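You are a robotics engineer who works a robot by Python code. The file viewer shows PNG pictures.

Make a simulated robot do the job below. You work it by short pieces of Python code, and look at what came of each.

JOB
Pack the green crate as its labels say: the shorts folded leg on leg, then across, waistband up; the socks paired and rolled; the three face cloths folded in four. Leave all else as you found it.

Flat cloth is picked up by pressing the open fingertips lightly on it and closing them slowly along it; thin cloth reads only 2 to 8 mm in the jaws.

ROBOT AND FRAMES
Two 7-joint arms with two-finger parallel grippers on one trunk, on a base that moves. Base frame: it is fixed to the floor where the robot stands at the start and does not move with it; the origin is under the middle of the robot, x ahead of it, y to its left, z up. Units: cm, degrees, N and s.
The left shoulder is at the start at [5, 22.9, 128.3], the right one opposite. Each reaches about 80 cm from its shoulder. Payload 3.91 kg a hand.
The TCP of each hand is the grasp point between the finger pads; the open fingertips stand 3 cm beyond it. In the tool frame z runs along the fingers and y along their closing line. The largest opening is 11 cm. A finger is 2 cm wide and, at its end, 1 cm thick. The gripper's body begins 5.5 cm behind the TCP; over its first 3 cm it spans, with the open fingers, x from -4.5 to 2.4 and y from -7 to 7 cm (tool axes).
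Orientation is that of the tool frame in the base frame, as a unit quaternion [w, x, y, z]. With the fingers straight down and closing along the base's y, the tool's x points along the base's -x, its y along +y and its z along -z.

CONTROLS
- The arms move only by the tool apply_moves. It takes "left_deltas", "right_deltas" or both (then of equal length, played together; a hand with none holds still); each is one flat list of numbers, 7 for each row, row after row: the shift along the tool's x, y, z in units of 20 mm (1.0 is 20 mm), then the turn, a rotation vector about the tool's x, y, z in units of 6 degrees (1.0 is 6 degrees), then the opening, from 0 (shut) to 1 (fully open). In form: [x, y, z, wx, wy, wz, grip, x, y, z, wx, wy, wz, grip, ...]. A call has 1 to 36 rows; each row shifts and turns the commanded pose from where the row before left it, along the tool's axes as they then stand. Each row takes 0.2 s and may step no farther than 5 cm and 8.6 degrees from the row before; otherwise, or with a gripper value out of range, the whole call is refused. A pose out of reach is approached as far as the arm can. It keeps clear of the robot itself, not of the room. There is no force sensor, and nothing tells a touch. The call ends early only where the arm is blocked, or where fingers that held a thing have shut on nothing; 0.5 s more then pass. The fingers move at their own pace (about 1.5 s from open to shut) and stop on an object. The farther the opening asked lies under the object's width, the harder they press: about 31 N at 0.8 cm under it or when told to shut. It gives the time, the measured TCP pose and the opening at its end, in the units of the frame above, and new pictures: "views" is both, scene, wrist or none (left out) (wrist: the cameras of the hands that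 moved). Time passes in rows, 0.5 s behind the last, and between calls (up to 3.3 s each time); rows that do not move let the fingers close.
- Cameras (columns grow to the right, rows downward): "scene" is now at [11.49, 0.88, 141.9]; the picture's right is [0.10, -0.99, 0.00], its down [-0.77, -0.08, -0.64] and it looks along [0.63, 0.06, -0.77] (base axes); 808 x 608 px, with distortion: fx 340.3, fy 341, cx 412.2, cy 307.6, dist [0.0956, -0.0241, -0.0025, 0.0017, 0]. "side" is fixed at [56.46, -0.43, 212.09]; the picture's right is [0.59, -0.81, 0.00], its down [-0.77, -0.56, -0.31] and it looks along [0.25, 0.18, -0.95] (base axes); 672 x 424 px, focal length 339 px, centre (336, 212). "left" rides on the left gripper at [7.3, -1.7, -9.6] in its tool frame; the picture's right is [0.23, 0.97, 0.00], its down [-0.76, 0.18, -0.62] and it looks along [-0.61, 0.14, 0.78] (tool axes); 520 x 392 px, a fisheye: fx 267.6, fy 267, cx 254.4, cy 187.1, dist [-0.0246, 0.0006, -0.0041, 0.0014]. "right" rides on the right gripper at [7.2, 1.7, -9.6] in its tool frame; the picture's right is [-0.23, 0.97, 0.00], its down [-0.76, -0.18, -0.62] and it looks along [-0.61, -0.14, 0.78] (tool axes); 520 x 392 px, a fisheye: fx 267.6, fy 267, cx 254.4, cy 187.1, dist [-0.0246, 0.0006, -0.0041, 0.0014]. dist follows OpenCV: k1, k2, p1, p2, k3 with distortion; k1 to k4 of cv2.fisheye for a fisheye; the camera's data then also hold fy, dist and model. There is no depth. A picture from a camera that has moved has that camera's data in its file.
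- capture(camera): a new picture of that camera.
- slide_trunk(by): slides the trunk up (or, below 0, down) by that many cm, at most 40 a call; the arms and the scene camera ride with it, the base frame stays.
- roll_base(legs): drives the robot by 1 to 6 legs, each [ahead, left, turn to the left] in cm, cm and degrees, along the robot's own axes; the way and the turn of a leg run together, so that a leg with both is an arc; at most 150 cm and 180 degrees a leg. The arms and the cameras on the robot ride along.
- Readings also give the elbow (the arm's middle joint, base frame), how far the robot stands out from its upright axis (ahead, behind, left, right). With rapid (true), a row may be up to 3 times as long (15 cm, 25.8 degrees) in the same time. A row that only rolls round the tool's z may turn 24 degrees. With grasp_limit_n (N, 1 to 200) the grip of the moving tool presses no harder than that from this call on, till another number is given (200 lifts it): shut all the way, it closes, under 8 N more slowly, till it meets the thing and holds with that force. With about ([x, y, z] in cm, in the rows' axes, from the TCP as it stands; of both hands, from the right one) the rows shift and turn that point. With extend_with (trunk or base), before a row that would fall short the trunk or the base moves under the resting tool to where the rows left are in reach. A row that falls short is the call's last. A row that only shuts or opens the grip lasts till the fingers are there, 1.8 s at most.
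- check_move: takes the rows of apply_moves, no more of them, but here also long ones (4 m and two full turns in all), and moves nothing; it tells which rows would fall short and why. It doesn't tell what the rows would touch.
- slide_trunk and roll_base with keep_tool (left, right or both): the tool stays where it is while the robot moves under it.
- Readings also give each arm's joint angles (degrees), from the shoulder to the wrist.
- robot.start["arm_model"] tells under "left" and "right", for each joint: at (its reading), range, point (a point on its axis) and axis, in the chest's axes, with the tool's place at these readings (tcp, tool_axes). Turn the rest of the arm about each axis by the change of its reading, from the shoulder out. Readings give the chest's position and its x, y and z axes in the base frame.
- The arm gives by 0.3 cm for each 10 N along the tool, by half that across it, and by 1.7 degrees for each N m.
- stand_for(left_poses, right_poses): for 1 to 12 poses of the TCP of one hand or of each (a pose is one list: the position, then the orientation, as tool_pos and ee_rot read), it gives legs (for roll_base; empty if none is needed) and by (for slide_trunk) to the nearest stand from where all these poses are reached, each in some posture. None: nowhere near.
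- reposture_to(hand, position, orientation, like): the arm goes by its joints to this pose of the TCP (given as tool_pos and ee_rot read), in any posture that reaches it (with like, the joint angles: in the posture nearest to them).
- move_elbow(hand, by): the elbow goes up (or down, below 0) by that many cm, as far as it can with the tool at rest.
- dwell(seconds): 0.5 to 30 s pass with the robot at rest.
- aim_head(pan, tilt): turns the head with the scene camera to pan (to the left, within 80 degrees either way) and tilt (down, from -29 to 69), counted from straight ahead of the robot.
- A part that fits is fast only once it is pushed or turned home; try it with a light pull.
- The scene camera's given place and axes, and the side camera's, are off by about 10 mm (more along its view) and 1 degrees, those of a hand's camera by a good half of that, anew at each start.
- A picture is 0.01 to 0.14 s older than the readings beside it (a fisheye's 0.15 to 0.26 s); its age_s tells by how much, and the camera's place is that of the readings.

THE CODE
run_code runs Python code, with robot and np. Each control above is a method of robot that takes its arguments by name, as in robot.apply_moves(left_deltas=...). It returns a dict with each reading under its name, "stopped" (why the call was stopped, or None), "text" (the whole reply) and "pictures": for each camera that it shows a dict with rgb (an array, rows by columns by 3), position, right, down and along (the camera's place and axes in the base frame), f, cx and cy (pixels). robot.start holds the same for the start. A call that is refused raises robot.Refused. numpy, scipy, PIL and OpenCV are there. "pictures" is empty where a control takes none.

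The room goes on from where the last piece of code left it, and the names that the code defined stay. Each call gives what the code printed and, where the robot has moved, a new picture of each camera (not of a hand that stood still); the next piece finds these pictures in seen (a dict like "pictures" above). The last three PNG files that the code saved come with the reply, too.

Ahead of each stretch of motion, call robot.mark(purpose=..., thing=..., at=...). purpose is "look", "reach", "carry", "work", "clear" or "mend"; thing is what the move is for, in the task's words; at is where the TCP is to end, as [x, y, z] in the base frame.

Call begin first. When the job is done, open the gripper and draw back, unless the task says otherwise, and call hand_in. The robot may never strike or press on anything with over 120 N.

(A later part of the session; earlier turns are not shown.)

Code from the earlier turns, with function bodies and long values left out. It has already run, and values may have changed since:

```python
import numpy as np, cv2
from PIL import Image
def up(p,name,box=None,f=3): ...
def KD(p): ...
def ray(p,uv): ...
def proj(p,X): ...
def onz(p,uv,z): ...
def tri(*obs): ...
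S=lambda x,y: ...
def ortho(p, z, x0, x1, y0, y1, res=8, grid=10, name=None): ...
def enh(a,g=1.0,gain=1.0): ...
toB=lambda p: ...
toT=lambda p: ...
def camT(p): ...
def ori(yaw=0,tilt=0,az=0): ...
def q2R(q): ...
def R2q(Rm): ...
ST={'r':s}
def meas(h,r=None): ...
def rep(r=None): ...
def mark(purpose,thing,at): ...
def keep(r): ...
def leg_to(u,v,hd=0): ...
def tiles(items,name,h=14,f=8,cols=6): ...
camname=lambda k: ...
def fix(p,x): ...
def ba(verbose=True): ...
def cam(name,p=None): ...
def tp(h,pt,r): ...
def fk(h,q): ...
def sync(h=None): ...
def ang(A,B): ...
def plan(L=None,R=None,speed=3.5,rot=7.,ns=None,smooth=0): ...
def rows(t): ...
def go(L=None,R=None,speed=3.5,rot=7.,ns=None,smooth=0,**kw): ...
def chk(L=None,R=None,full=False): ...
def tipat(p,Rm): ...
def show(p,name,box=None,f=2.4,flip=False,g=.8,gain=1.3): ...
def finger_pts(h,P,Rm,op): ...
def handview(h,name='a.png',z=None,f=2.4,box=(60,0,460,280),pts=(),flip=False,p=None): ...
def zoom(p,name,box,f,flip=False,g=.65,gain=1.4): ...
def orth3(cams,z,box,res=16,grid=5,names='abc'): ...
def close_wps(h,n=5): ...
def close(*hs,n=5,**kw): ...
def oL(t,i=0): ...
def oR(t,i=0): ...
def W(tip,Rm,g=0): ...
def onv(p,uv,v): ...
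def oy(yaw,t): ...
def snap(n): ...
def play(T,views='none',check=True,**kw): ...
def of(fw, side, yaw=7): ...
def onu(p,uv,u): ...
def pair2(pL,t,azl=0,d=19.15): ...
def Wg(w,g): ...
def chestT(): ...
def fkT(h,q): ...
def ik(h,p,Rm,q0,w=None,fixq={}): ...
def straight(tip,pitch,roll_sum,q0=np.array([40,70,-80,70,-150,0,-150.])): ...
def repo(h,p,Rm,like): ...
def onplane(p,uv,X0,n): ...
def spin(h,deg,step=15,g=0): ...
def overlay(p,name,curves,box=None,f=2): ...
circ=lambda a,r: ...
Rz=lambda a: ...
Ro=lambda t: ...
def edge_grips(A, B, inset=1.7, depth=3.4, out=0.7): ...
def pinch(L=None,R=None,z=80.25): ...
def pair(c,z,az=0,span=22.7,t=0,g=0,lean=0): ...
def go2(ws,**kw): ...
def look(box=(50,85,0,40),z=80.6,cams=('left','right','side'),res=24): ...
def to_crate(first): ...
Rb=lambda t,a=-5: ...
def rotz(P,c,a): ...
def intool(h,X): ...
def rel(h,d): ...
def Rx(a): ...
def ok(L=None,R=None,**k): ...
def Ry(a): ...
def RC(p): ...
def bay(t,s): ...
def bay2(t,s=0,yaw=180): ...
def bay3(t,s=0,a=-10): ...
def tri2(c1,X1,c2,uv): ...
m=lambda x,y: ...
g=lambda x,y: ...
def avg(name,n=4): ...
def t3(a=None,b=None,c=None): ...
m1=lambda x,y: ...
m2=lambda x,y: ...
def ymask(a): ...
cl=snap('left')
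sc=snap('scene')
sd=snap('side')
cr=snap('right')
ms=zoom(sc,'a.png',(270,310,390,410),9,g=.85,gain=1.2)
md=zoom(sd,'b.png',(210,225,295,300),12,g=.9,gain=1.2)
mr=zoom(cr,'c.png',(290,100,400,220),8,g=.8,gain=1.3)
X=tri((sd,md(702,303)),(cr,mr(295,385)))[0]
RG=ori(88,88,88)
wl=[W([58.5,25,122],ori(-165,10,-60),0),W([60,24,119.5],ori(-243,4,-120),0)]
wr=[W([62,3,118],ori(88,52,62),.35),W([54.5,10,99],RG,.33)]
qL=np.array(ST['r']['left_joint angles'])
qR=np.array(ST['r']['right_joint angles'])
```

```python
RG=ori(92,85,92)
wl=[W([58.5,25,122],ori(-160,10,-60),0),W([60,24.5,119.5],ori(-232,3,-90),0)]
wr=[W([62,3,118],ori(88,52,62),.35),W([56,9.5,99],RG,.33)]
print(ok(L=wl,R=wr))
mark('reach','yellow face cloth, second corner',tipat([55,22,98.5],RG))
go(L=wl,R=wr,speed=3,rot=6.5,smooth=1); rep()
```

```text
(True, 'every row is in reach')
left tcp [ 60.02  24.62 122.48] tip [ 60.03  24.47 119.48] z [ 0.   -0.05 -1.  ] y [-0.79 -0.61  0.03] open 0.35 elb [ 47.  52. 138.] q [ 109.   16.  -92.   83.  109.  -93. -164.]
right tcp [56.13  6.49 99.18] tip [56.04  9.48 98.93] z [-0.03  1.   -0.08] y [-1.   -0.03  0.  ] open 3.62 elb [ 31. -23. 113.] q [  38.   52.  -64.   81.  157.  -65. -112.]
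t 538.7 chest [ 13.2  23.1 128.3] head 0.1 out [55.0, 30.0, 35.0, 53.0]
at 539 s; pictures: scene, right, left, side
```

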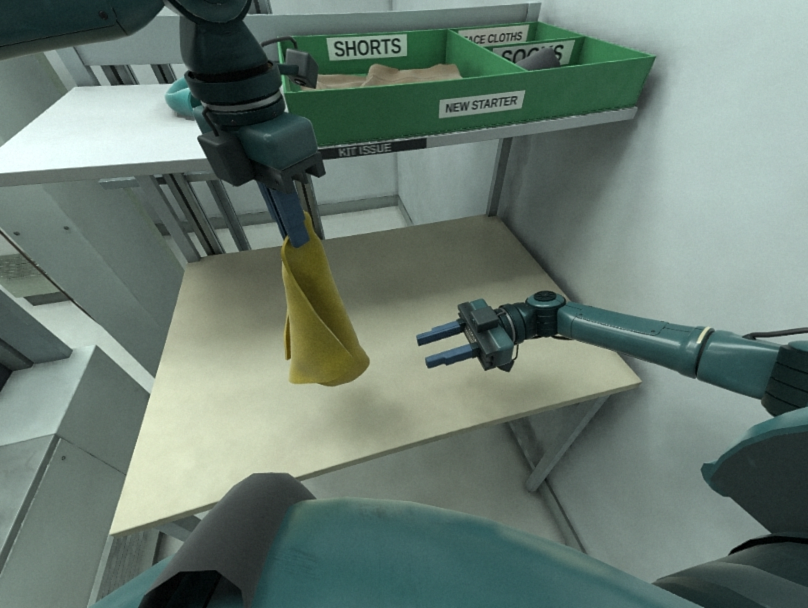

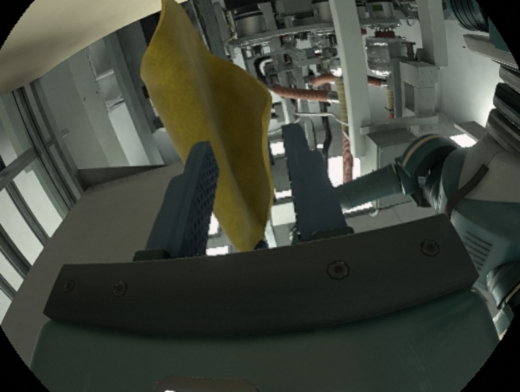

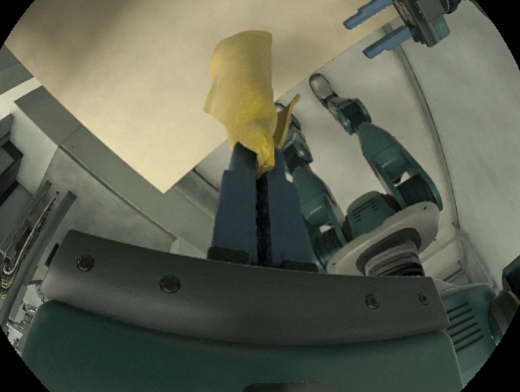

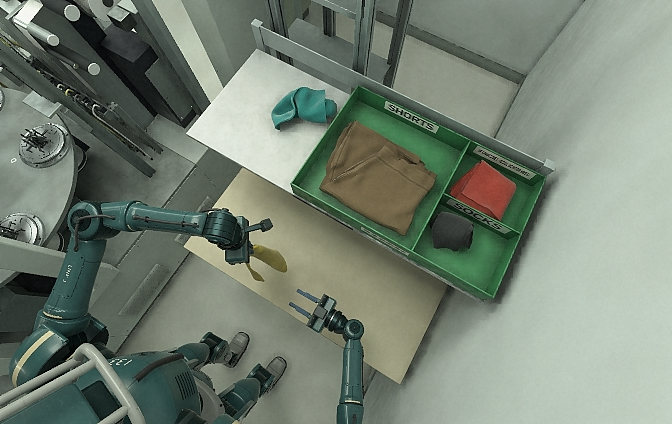

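```python
def settle(mask,box,n=40):
    last=None
    for i in range(n):
        p=snap('scene'); m_=mask(p['rgb'])[box[1]:box[3],box[0]:box[2]]; ys,xs=np.nonzero(m_); c=np.array([xs.mean(),ys.mean()])
        if last is not None and len(last)>=5 and np.ptp(np.array(last[-5:]+[c]),axis=0).max()<.25: break
        last=(last or [])+[c]
    print('settled after',i)
settle(ymask,(240,300,420,440))
sc=snap('scene'); sd=snap('side'); cr=snap('right')
ms=zoom(sc,'a.png',(240,220,460,440),4.5,g=.85,gain=1.2); md=zoom(sd,'b.png',(215,215,315,305),11,g=.9,gain=1.2)
mr=zoom(cr,'c.png',(100,0,420,280),3.6,g=.8,gain=1.3,flip=True)
```

```text
settled after 5
at 541 s; pictures: a.png, b.png, c.png
```

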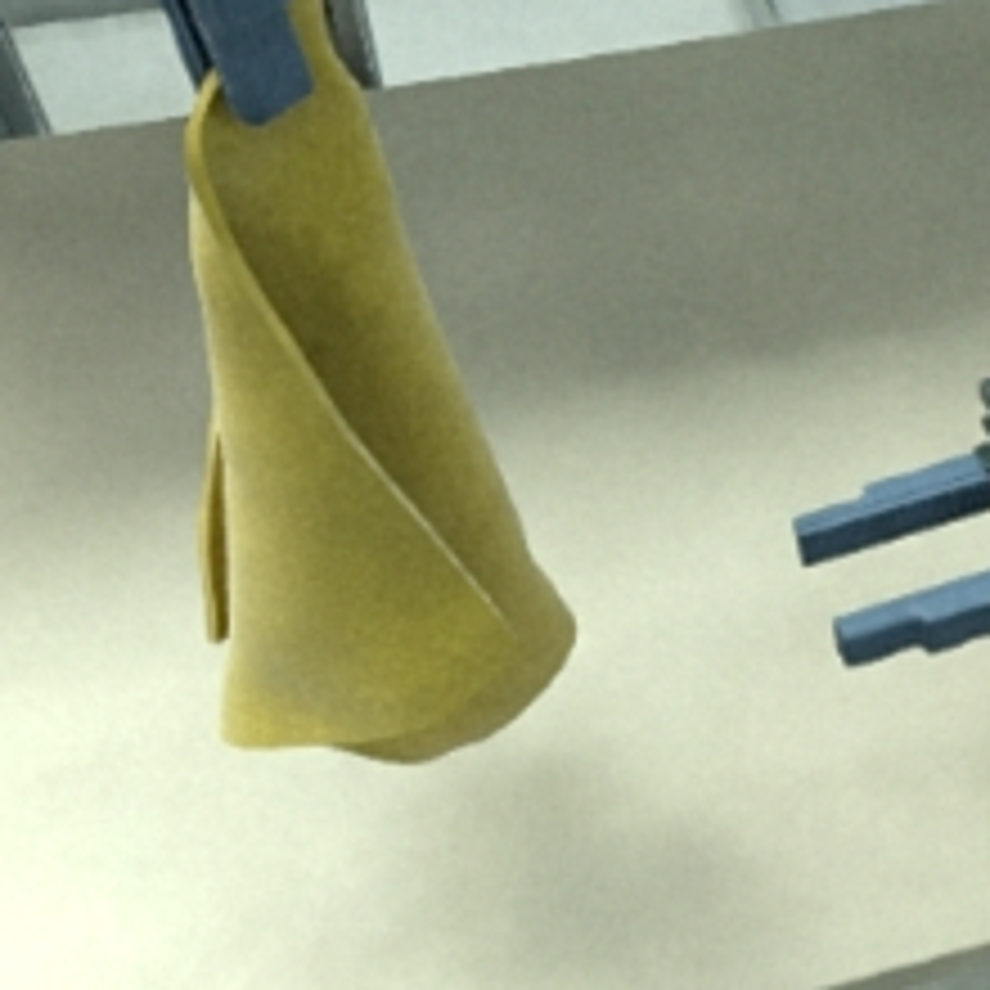

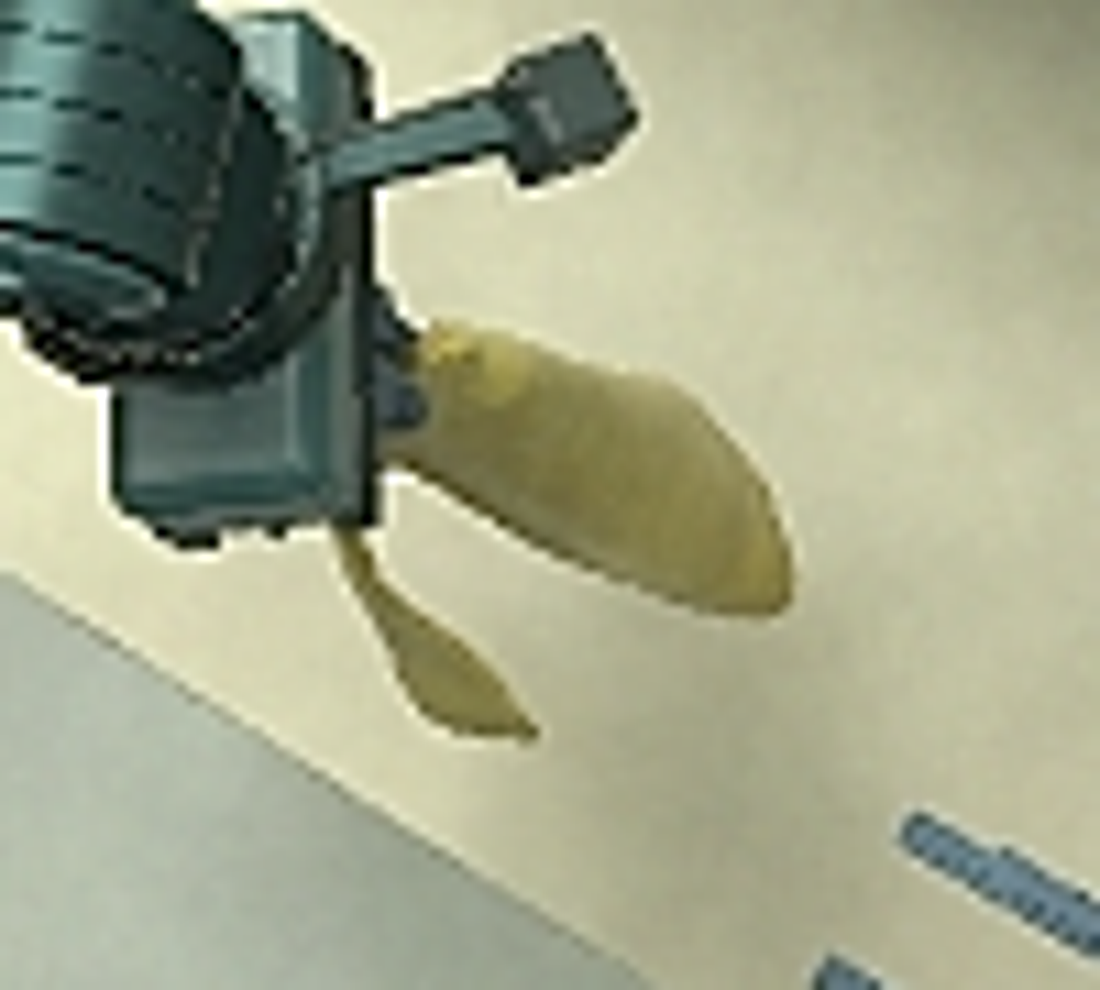

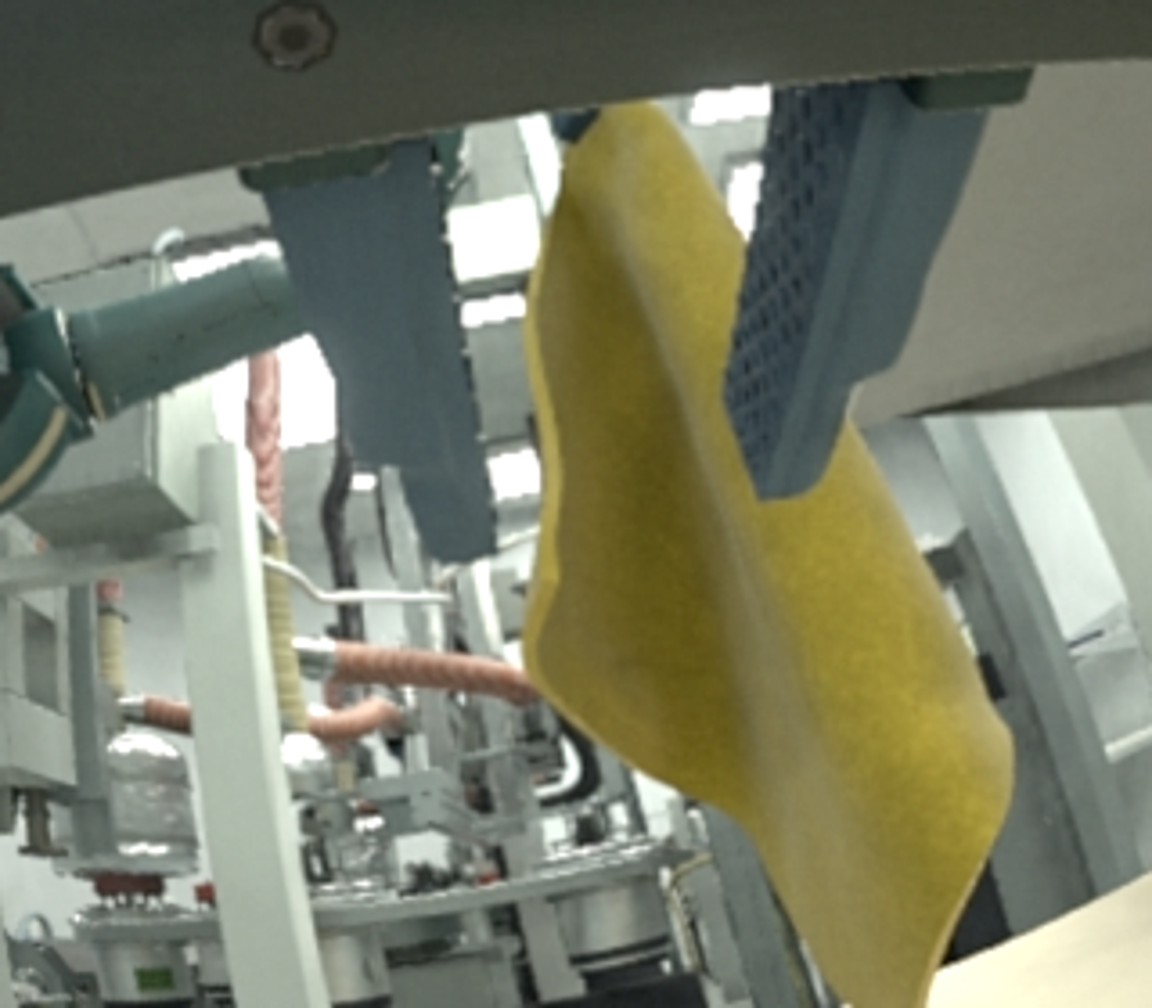

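```python
X,e=tri((sc,ms(520,642)),(sd,md(538,740)),(cr,mr(550,572))); print(X,e,intool('right',X))
X2,e=tri((sc,ms(520,642)),(cr,mr(550,572))); print(X2,e,intool('right',X2))
X3,e=tri((sc,ms(400,738)),(cr,mr(530,660))); print('lower edge',X3,e,intool('right',X3))
X4,e=tri((sc,ms(410,510)),(cr,mr(548,450))); print('upper edge',X4,e,intool('right',X4))
P,Rm_=meas('right')
for y in (-1,1):
    F=P+Rm_@[-1,y*1.81,3]; print((proj(sc,F)[0]+.5-[240,220])*4.5)
```

```text
[ 54.69  20.03 101.35] [array([ 1. , -2.5]), array([-0.4, -0.1]), array([ 1.7, -2.9])] [-3.29  1.02 10.35]
[ 54.63  20.17 101.43] [array([ 0.1, -2.3]), array([ 2.4, -2.7])] [-3.38  1.07 10.48]
lower edge [ 53.28  24.43 100.2 ] [array([-0.2, -4.6]), array([ 4.3, -4.3])] [-2.51  2.29 14.87]
upper edge [ 55.87  22.77 106.65] [array([-0.3,  2. ]), array([-1.4,  2. ])] [-8.8  -0.25 12.6 ]
[800.93 520.78]
[832.77 598.17]
at 541 s; pictures: none, as the robot has not moved
```

```python
RG2=ori(98,86,98)
mark('reach','yellow face cloth, second corner',tipat([54.1,23.4,102.1],RG2))
go(R=[W([55,17,102.3],RG2,.33),W([54.1,23.4,102.1],RG2,.3),(None,None,0)],speed=[2.8,1.8,1]); rep()
sc=snap('scene'); cr=snap('right')
ms=zoom(sc,'a.png',(240,220,460,440),4.5,g=.85,gain=1.2); mr=zoom(cr,'c.png',(100,0,420,280),3.6,g=.8,gain=1.3,flip=True)
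```

```text
left tcp [ 60.01  24.63 122.49] tip [ 60.02  24.48 119.49] z [ 0.   -0.05 -1.  ] y [-0.79 -0.62  0.03] open 0.35 elb [ 47.  52. 138.] q [ 109.   16.  -92.   83.  109.  -93. -164.]
right tcp [ 54.55  20.43 102.3 ] tip [ 54.14  23.4  102.1 ] z [-0.14  0.99 -0.07] y [-0.99 -0.14 -0.  ] open 0.35 elb [ 34. -17. 108.] q [ 37.  38. -60.  90. 141. -55. -96.]
t 543.0 chest [ 13.2  23.1 128.3] head 0.1 out [55.0, 30.0, 35.0, 48.0]
at 543 s; pictures: scene, right, side, a.png, c.png
```

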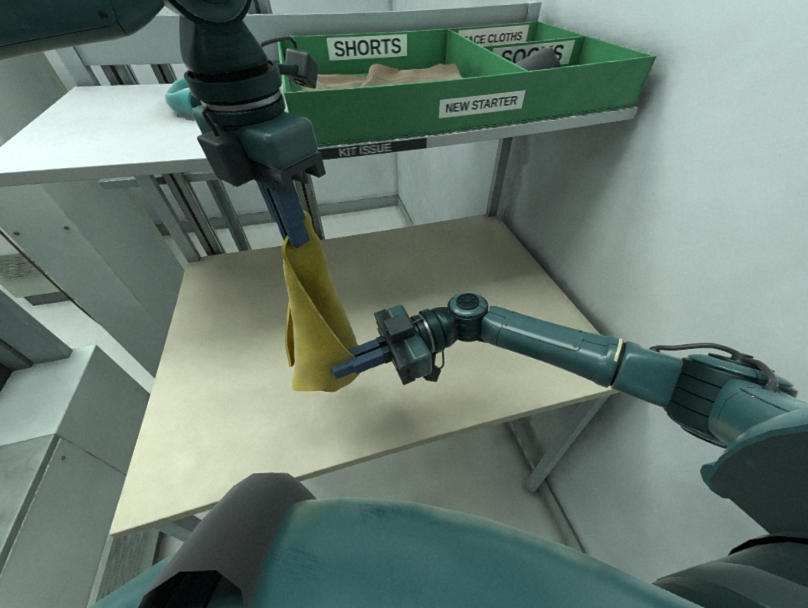

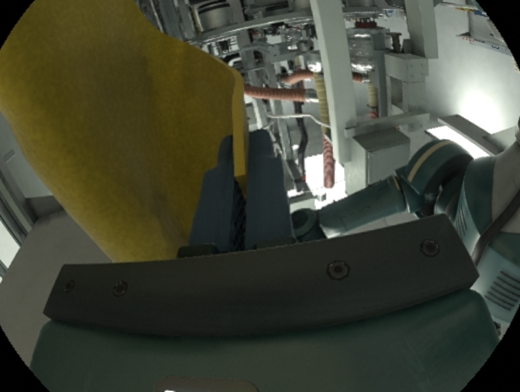

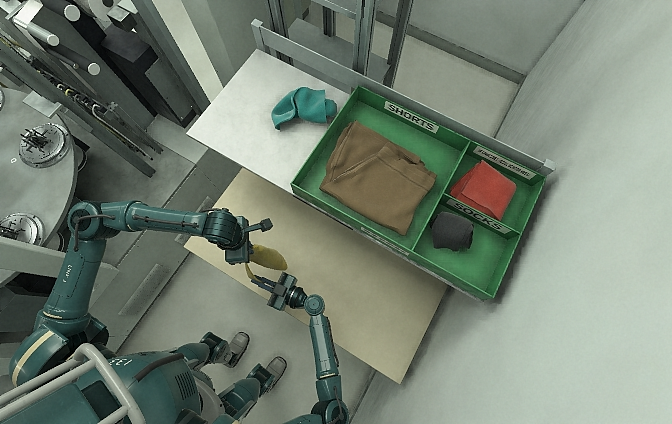

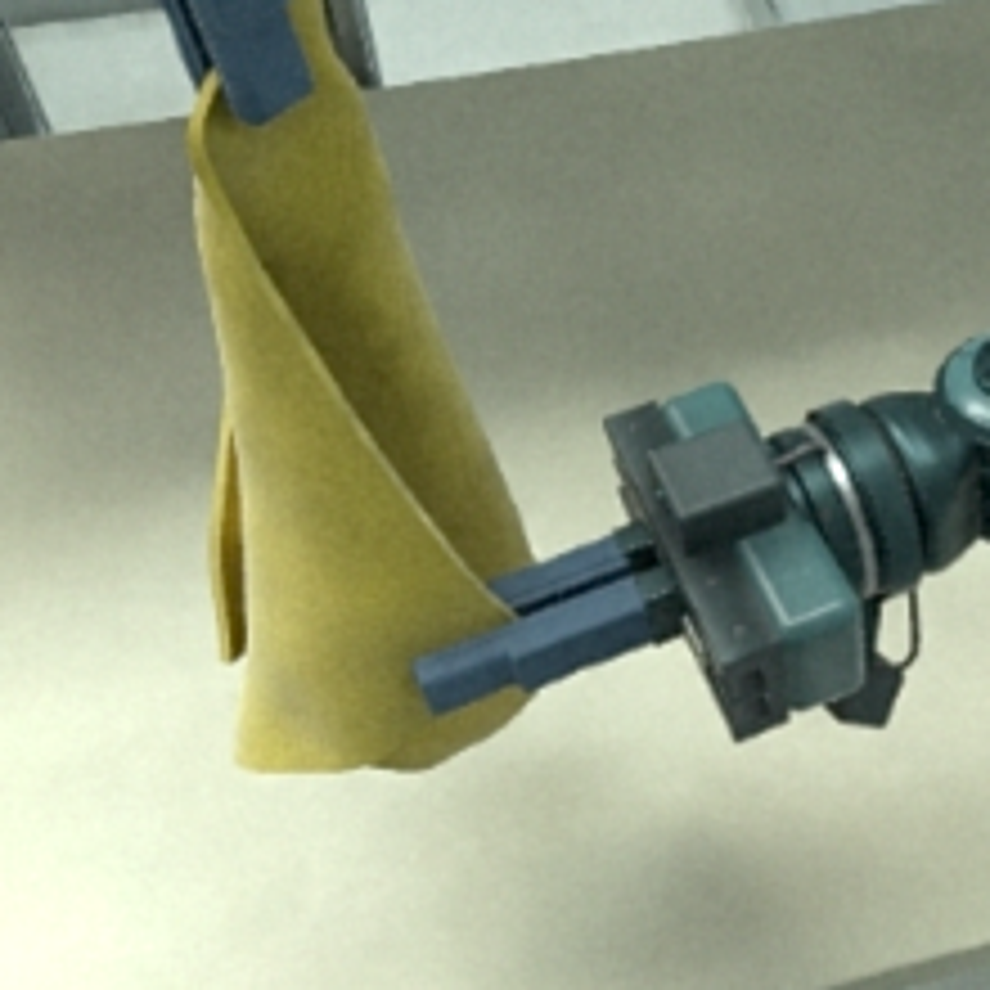

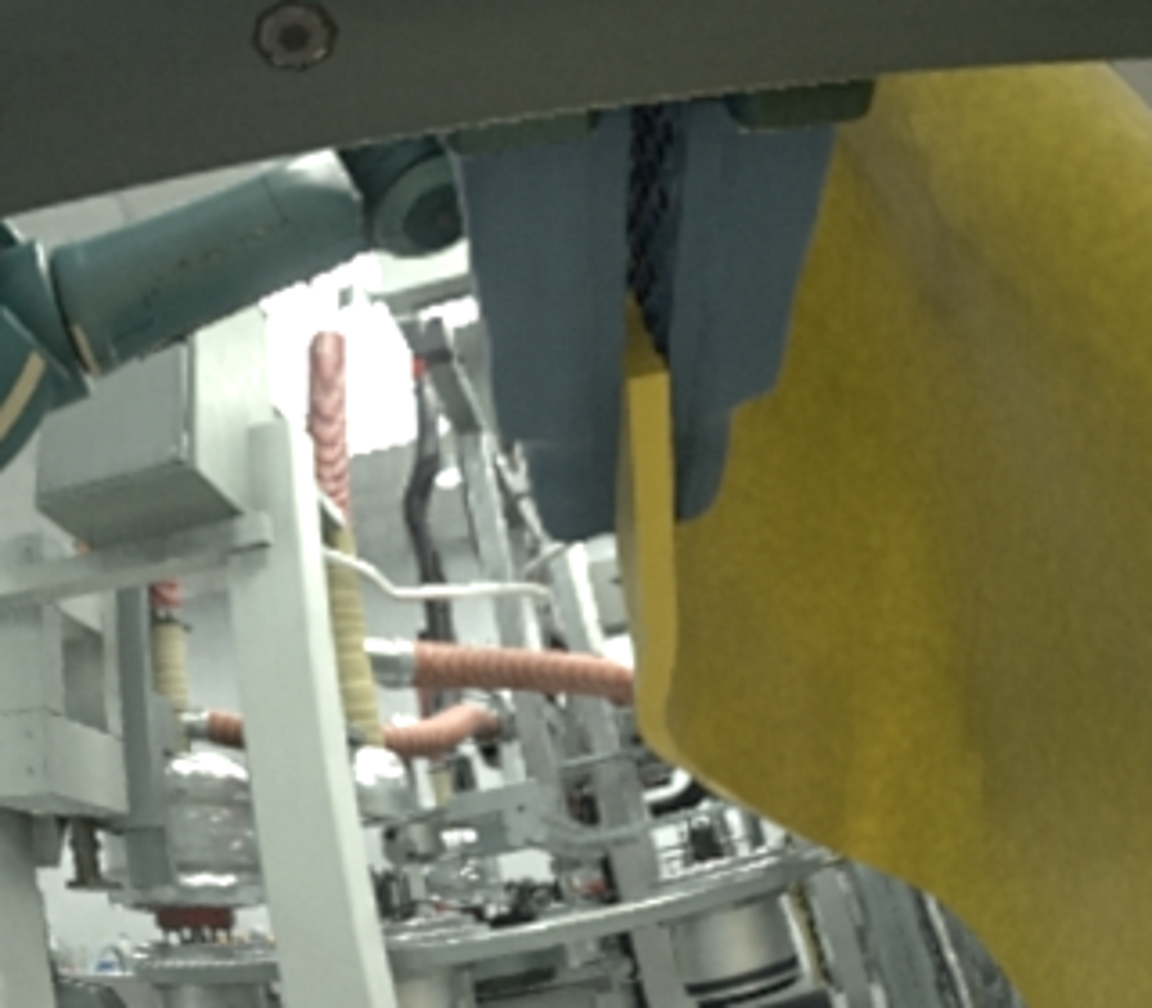

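```python
def pair3(c,z,span,t=0,g=0,ll=18,lr=18,dz=0,az=0,du=0):
    n=np.array([np.cos(np.radians(az)),np.sin(np.radians(az))]); e=np.array([n[1],-n[0]]); c=np.array(c,float)
    Rt=Rz(az)@Ry(-t)
    off=Rt@np.array([0,0,-dz])   # left tips sit dz deeper in the cloth
    return W(np.array([*(c-e*span/2),z])+off+[du,0,0],Rt@ori(-90,ll,-90),g),W([*(c+e*span/2),z],Rt@ori(90,lr,90),g)
A=pair3((54,20),108,19.5,ll=28,lr=18)
wl=[W([57,28,114.5],ori(-160,14,-90),0),A[0]]; wr=[W([54,15,105.5],ori(94,52,94),0),A[1]]
print(ok(L=wl,R=wr))
mark('work','yellow face cloth, spread by two corners',A[0][0])
go(L=wl,R=wr,speed=3,rot=7); rep()
```

```text
(True, 'every row is in reach')
left tcp [ 54.03  31.16 110.65] tip [ 54.02  29.75 108.  ] z [-0.   -0.47 -0.88] y [ 1. -0. -0.] open 0.35 elb [ 41.  66. 133.] q [ 104.   45. -108.  114.  109.  -53.  -28.]
right tcp [ 54.08   9.26 110.86] tip [ 54.09  10.18 108.01] z [ 0.    0.31 -0.95] y [-1.  0. -0.] open 0.32 elb [ 39. -23. 126.] q [ 82.  51. -79. 115.  95. -80. -26.]
t 549.8 chest [ 13.2  23.1 128.2] head 0.1 out [47.0, 30.0, 50.0, 52.0]
at 550 s; pictures: scene, right, left, side
```

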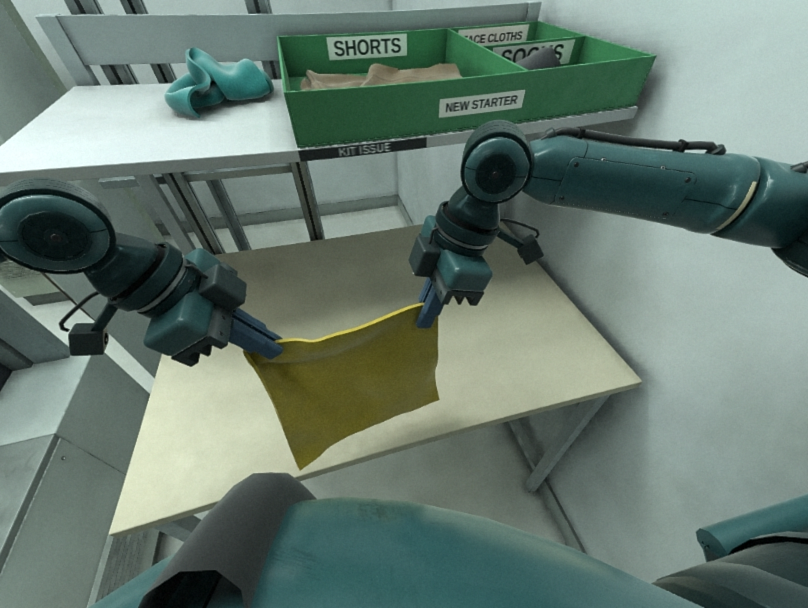

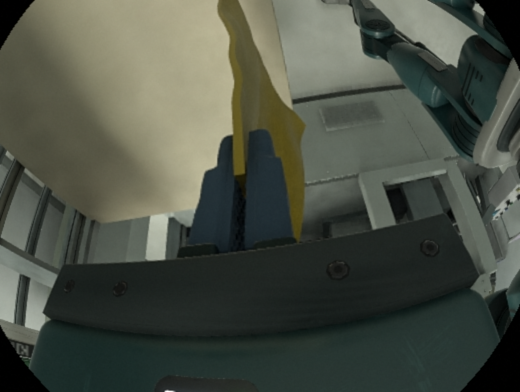

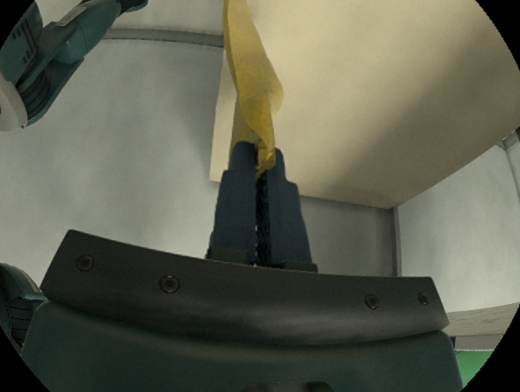

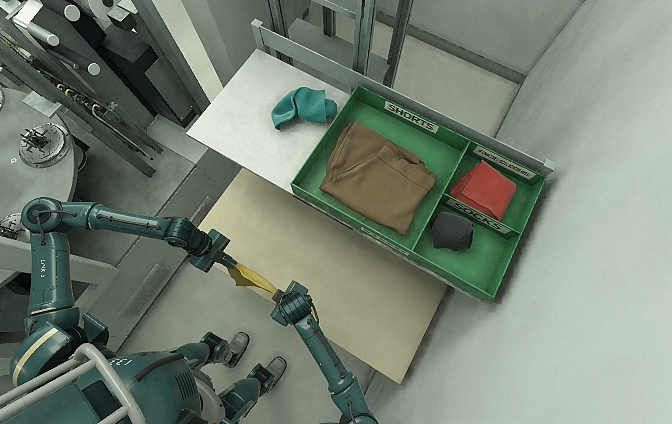

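```python
settle(ymask,(240,300,460,460))
sc=snap('scene'); sd=snap('side'); cr=snap('right'); cl=snap('left')
ms=zoom(sc,'a.png',(220,250,500,470),4,g=.85,gain=1.2); md=zoom(sd,'b.png',(215,215,345,325),9,g=.9,gain=1.2)
def orthu(c,u,v0,v1,z0,z1,res=24,name='c.png'):
    vs=np.arange(v1,v0,-1/res); zs=np.arange(z1,z0,-1/res); V,Z=np.meshgrid(vs,zs)
    uv=proj(c,np.stack([np.full(V.size,u),V.ravel(),Z.ravel()],1)).reshape(*V.shape,2).astype(np.float32)
    im=cv2.remap(enh(c['rgb'],.8,1.25),uv[...,0],uv[...,1],cv2.INTER_CUBIC)
    for v in range(int(np.ceil(v0/5))*5,int(v1)+1,5):
        x=int((v1-v)*res); cv2.line(im,(x,0),(x,im.shape[0]),(255,255,255),1); cv2.putText(im,str(v),(x+2,14),0,.5,(255,0,0),1)
    for z in range(int(np.ceil(z0/5))*5,int(z1)+1,5):
        y=int((z1-z)*res); cv2.line(im,(0,y),(im.shape[1],y),(255,255,255),1); cv2.putText(im,str(z),(2,y-3),0,.5,(255,0,0),1)
    Image.fromarray(im).save(name)
orthu(sc,54,0,42,76,118)
```

```text
settled after 14
at 553 s; pictures: a.png, b.png, c.png
```

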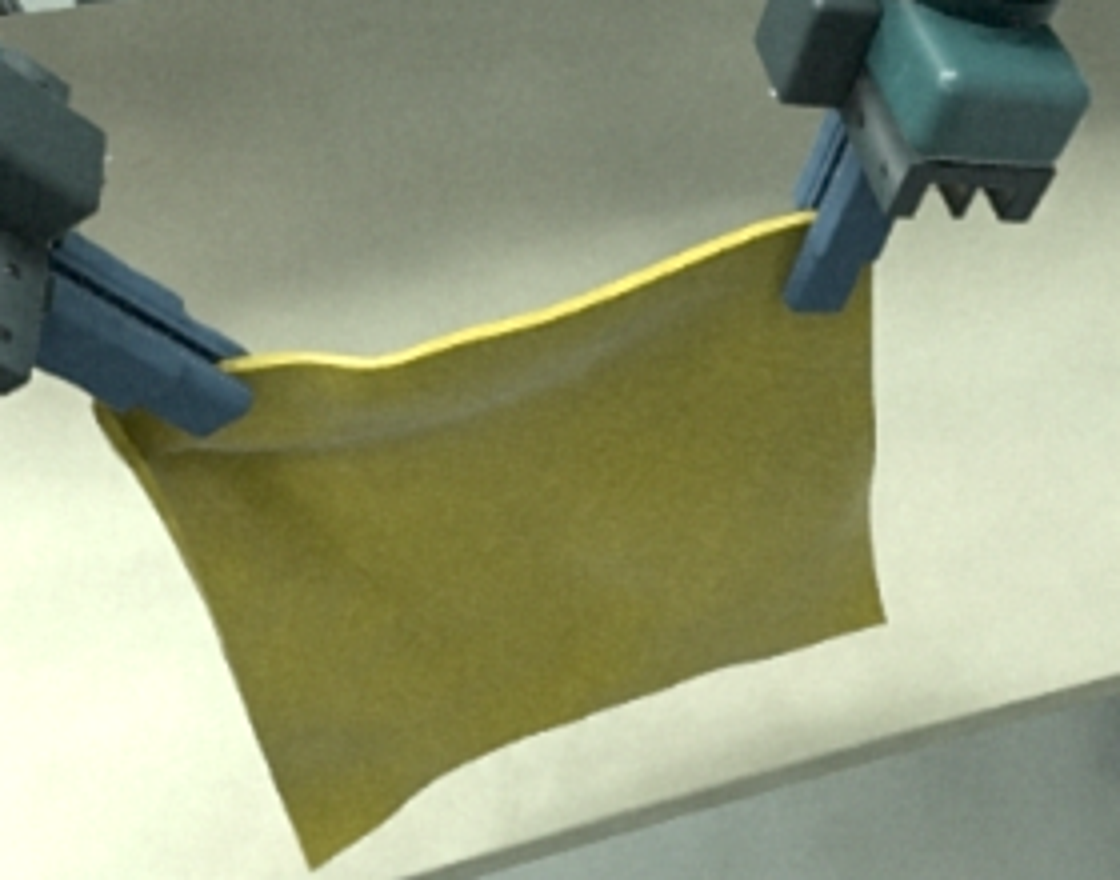

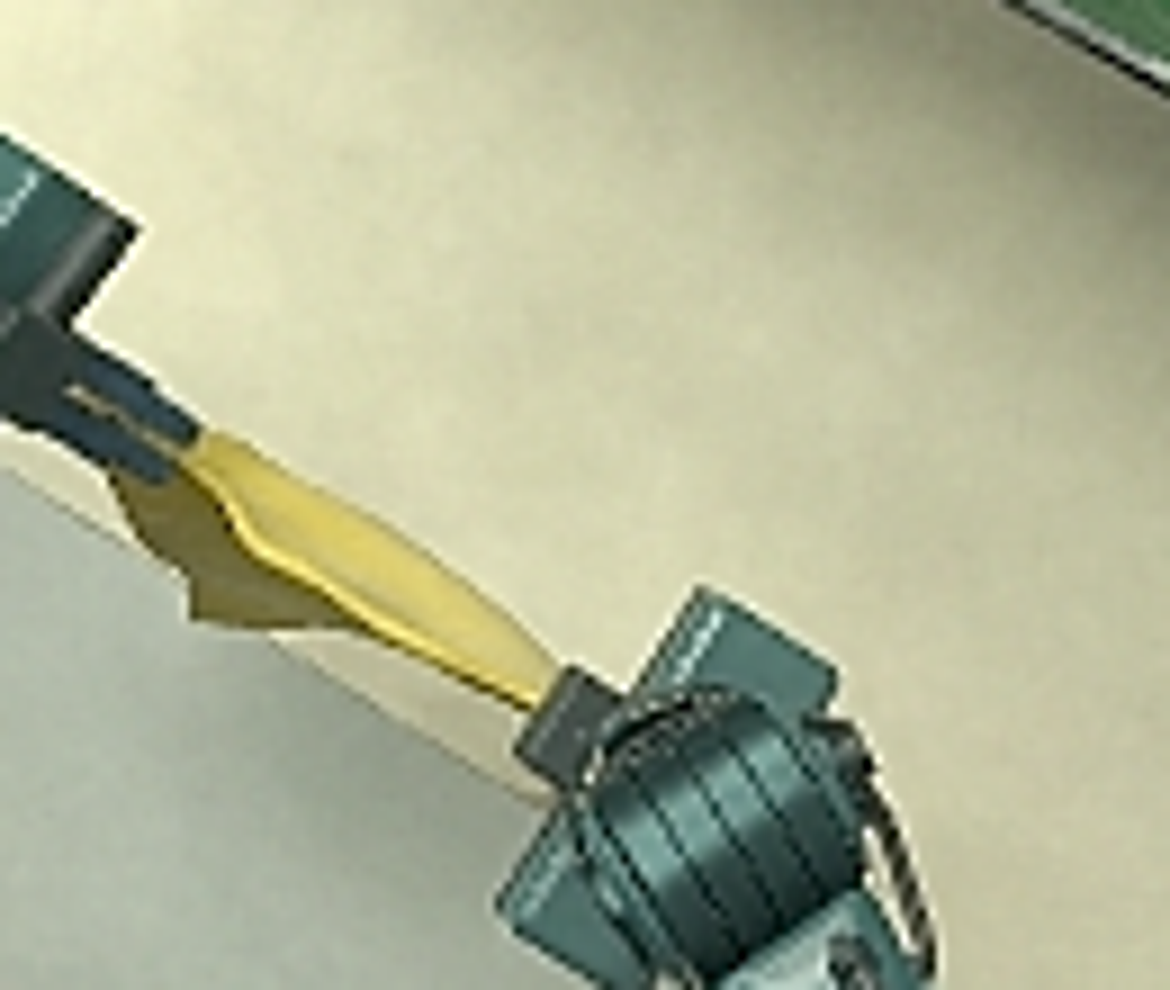

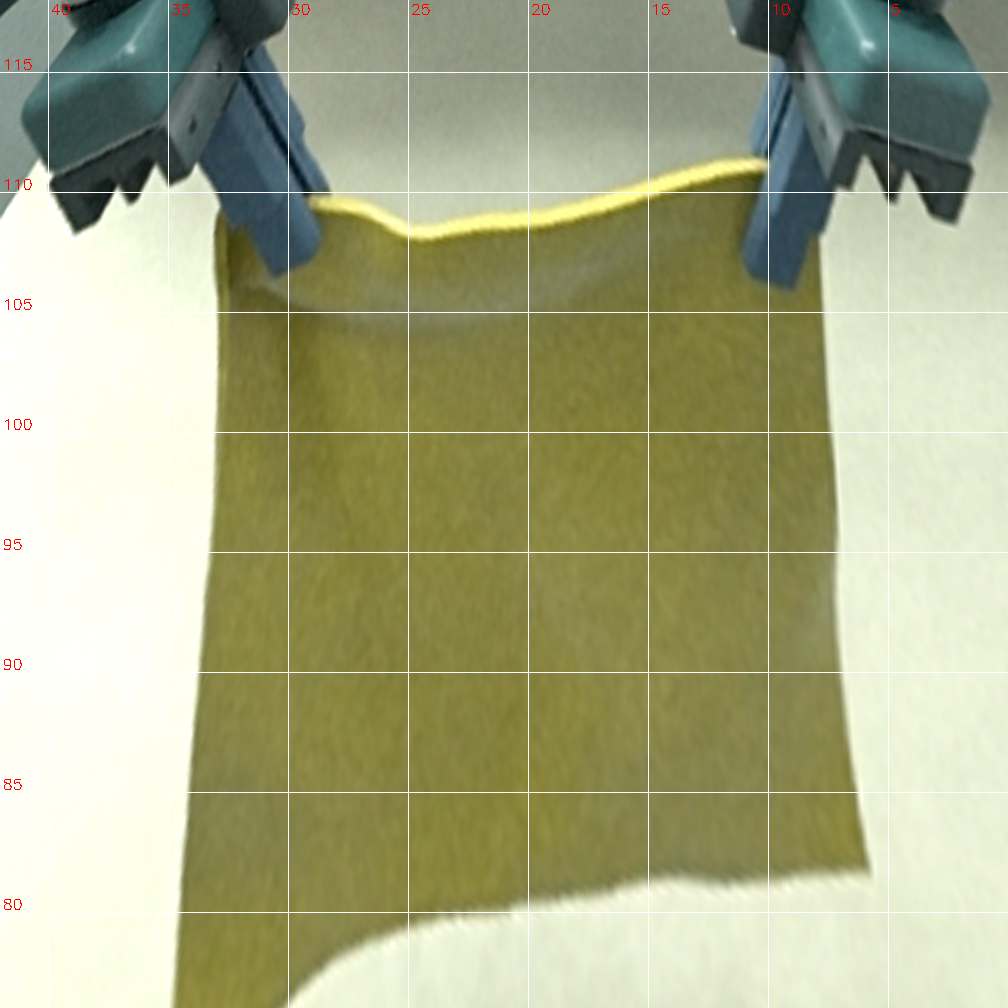

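```python
mr=zoom(cr,'a.png',(180,0,360,250),4.4,g=.8,gain=1.3); ml=zoom(cl,'b.png',(180,0,340,200),5,g=.8,gain=1.3)
print('BL',tri((sc,ms(315,869)),(sd,md(190,617))))
X=tri((sc,ms(315,869)),(sd,md(190,617)))[0]; print((proj(cr,X)[0]+.5-[180,0])*4.4)
for z in (83,84,85,86): 
    X=onz(sc,ms(886,623),z); print(z,X.round(1),((proj(cr,X)[0]+.5-[180,0])*4.4).round(),((proj(cl,X)[0]+.5-[180,0])*5).round())
```

```text
BL (array([48.75, 32.35, 84.61]), [array([-0.7,  0. ]), array([0.2, 0.2])])
[531.97 547.98]
83 [53.4  6.1 83. ] [ 241. -103.] [309. 508.]
84 [52.9  6.3 84. ] [262. -94.] [292. 522.]
85 [52.4  6.5 85. ] [283. -85.] [275. 536.]
86 [51.9  6.8 86. ] [306. -74.] [257. 551.]
at 553 s; pictures: a.png, b.png
```

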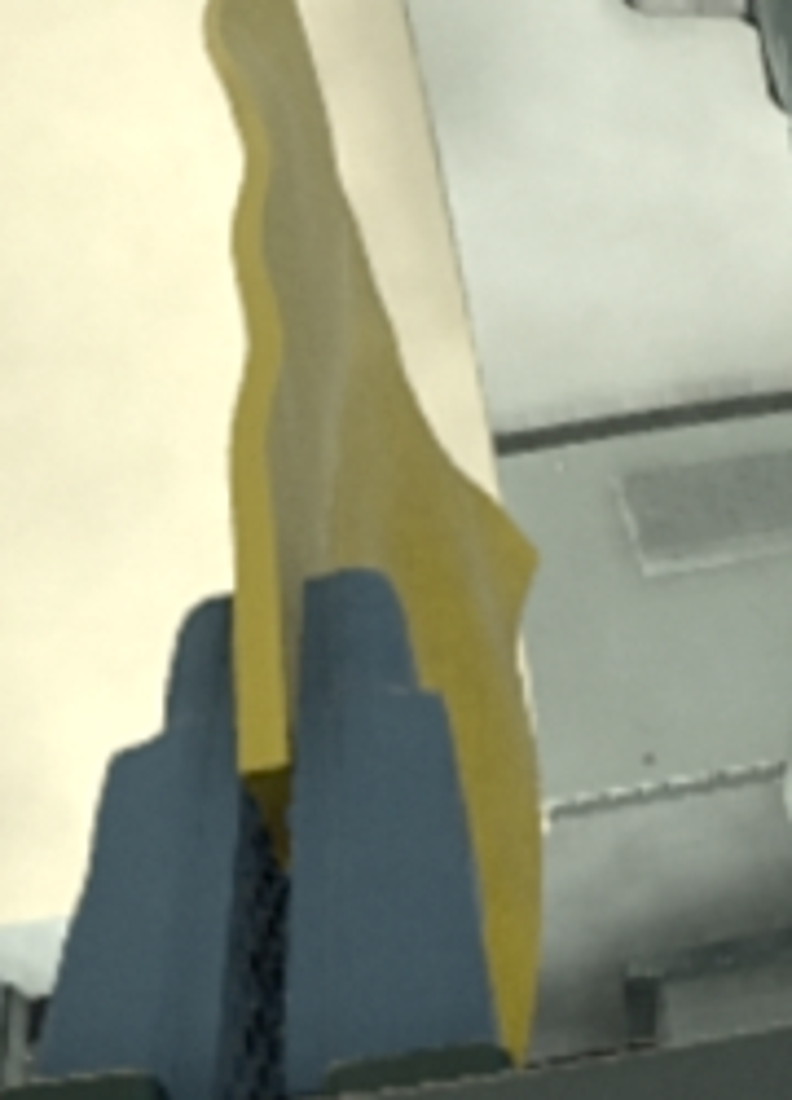

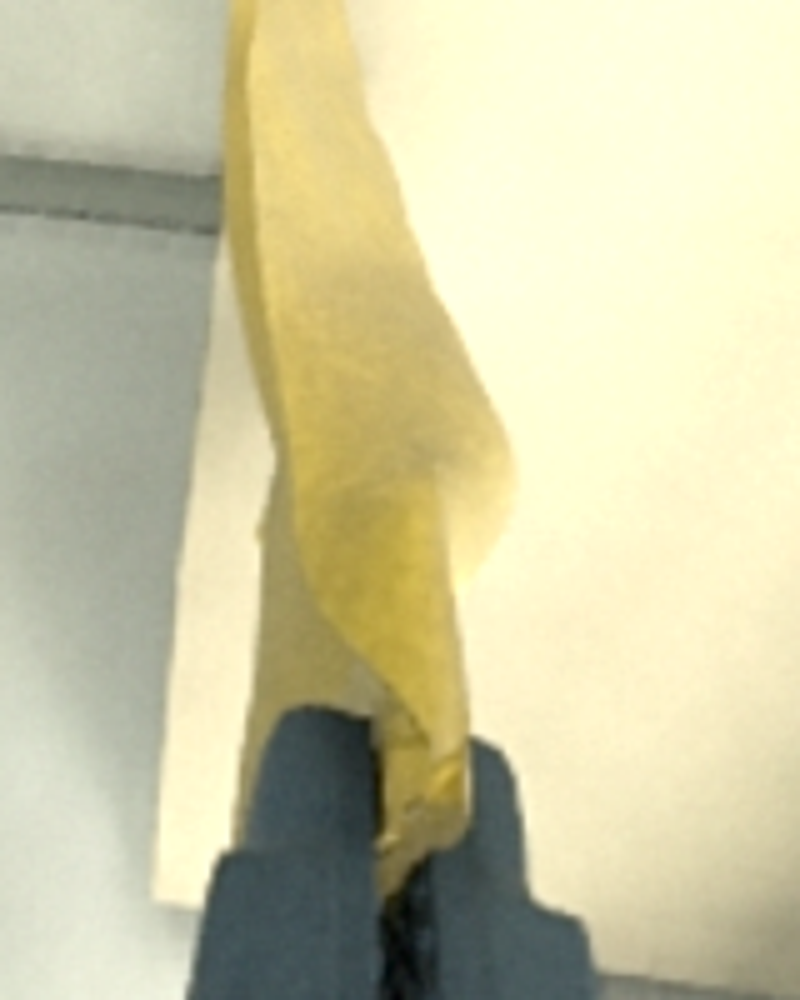

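```python
def PY(u,z,t=0,g=0,span=20.8,v=20,du=0): return pair3((u,v),z,span,t=t,g=g,ll=28,lr=18,dz=-.9,du=du)
mark('work','yellow face cloth, first fold',PY(66.3,92)[0][0])
go2([PY(54.5,105.5)],speed=1,ns=[4]); rep()
settle(ymask,(240,300,460,460))
sc=snap('scene'); sd=snap('side')
ms=zoom(sc,'a.png',(220,250,500,470),4,g=.85,gain=1.2); md=zoom(sd,'b.png',(215,215,345,325),9,g=.9,gain=1.2)
orthu(sc,54.5,0,42,74,116)
```

```text
left tcp [ 54.59  31.66 109.06] tip [ 54.58  30.24 106.42] z [-0.   -0.47 -0.88] y [ 1. -0. -0.] open 0.35 elb [ 41.  67. 132.] q [ 102.   45. -109.  113.  108.  -52.  -30.]
right tcp [ 54.56   8.76 108.31] tip [ 54.55   9.69 105.46] z [-0.    0.31 -0.95] y [-1.  0.  0.] open 0.32 elb [ 39. -23. 125.] q [ 80.  51. -82. 114.  93. -77. -28.]
t 554.1 chest [ 13.2  23.1 128.3] head 0.1 out [47.0, 30.0, 50.0, 52.0]
settled after 16
at 556 s; pictures: scene, right, left, side, a.png, b.png, c.png
```

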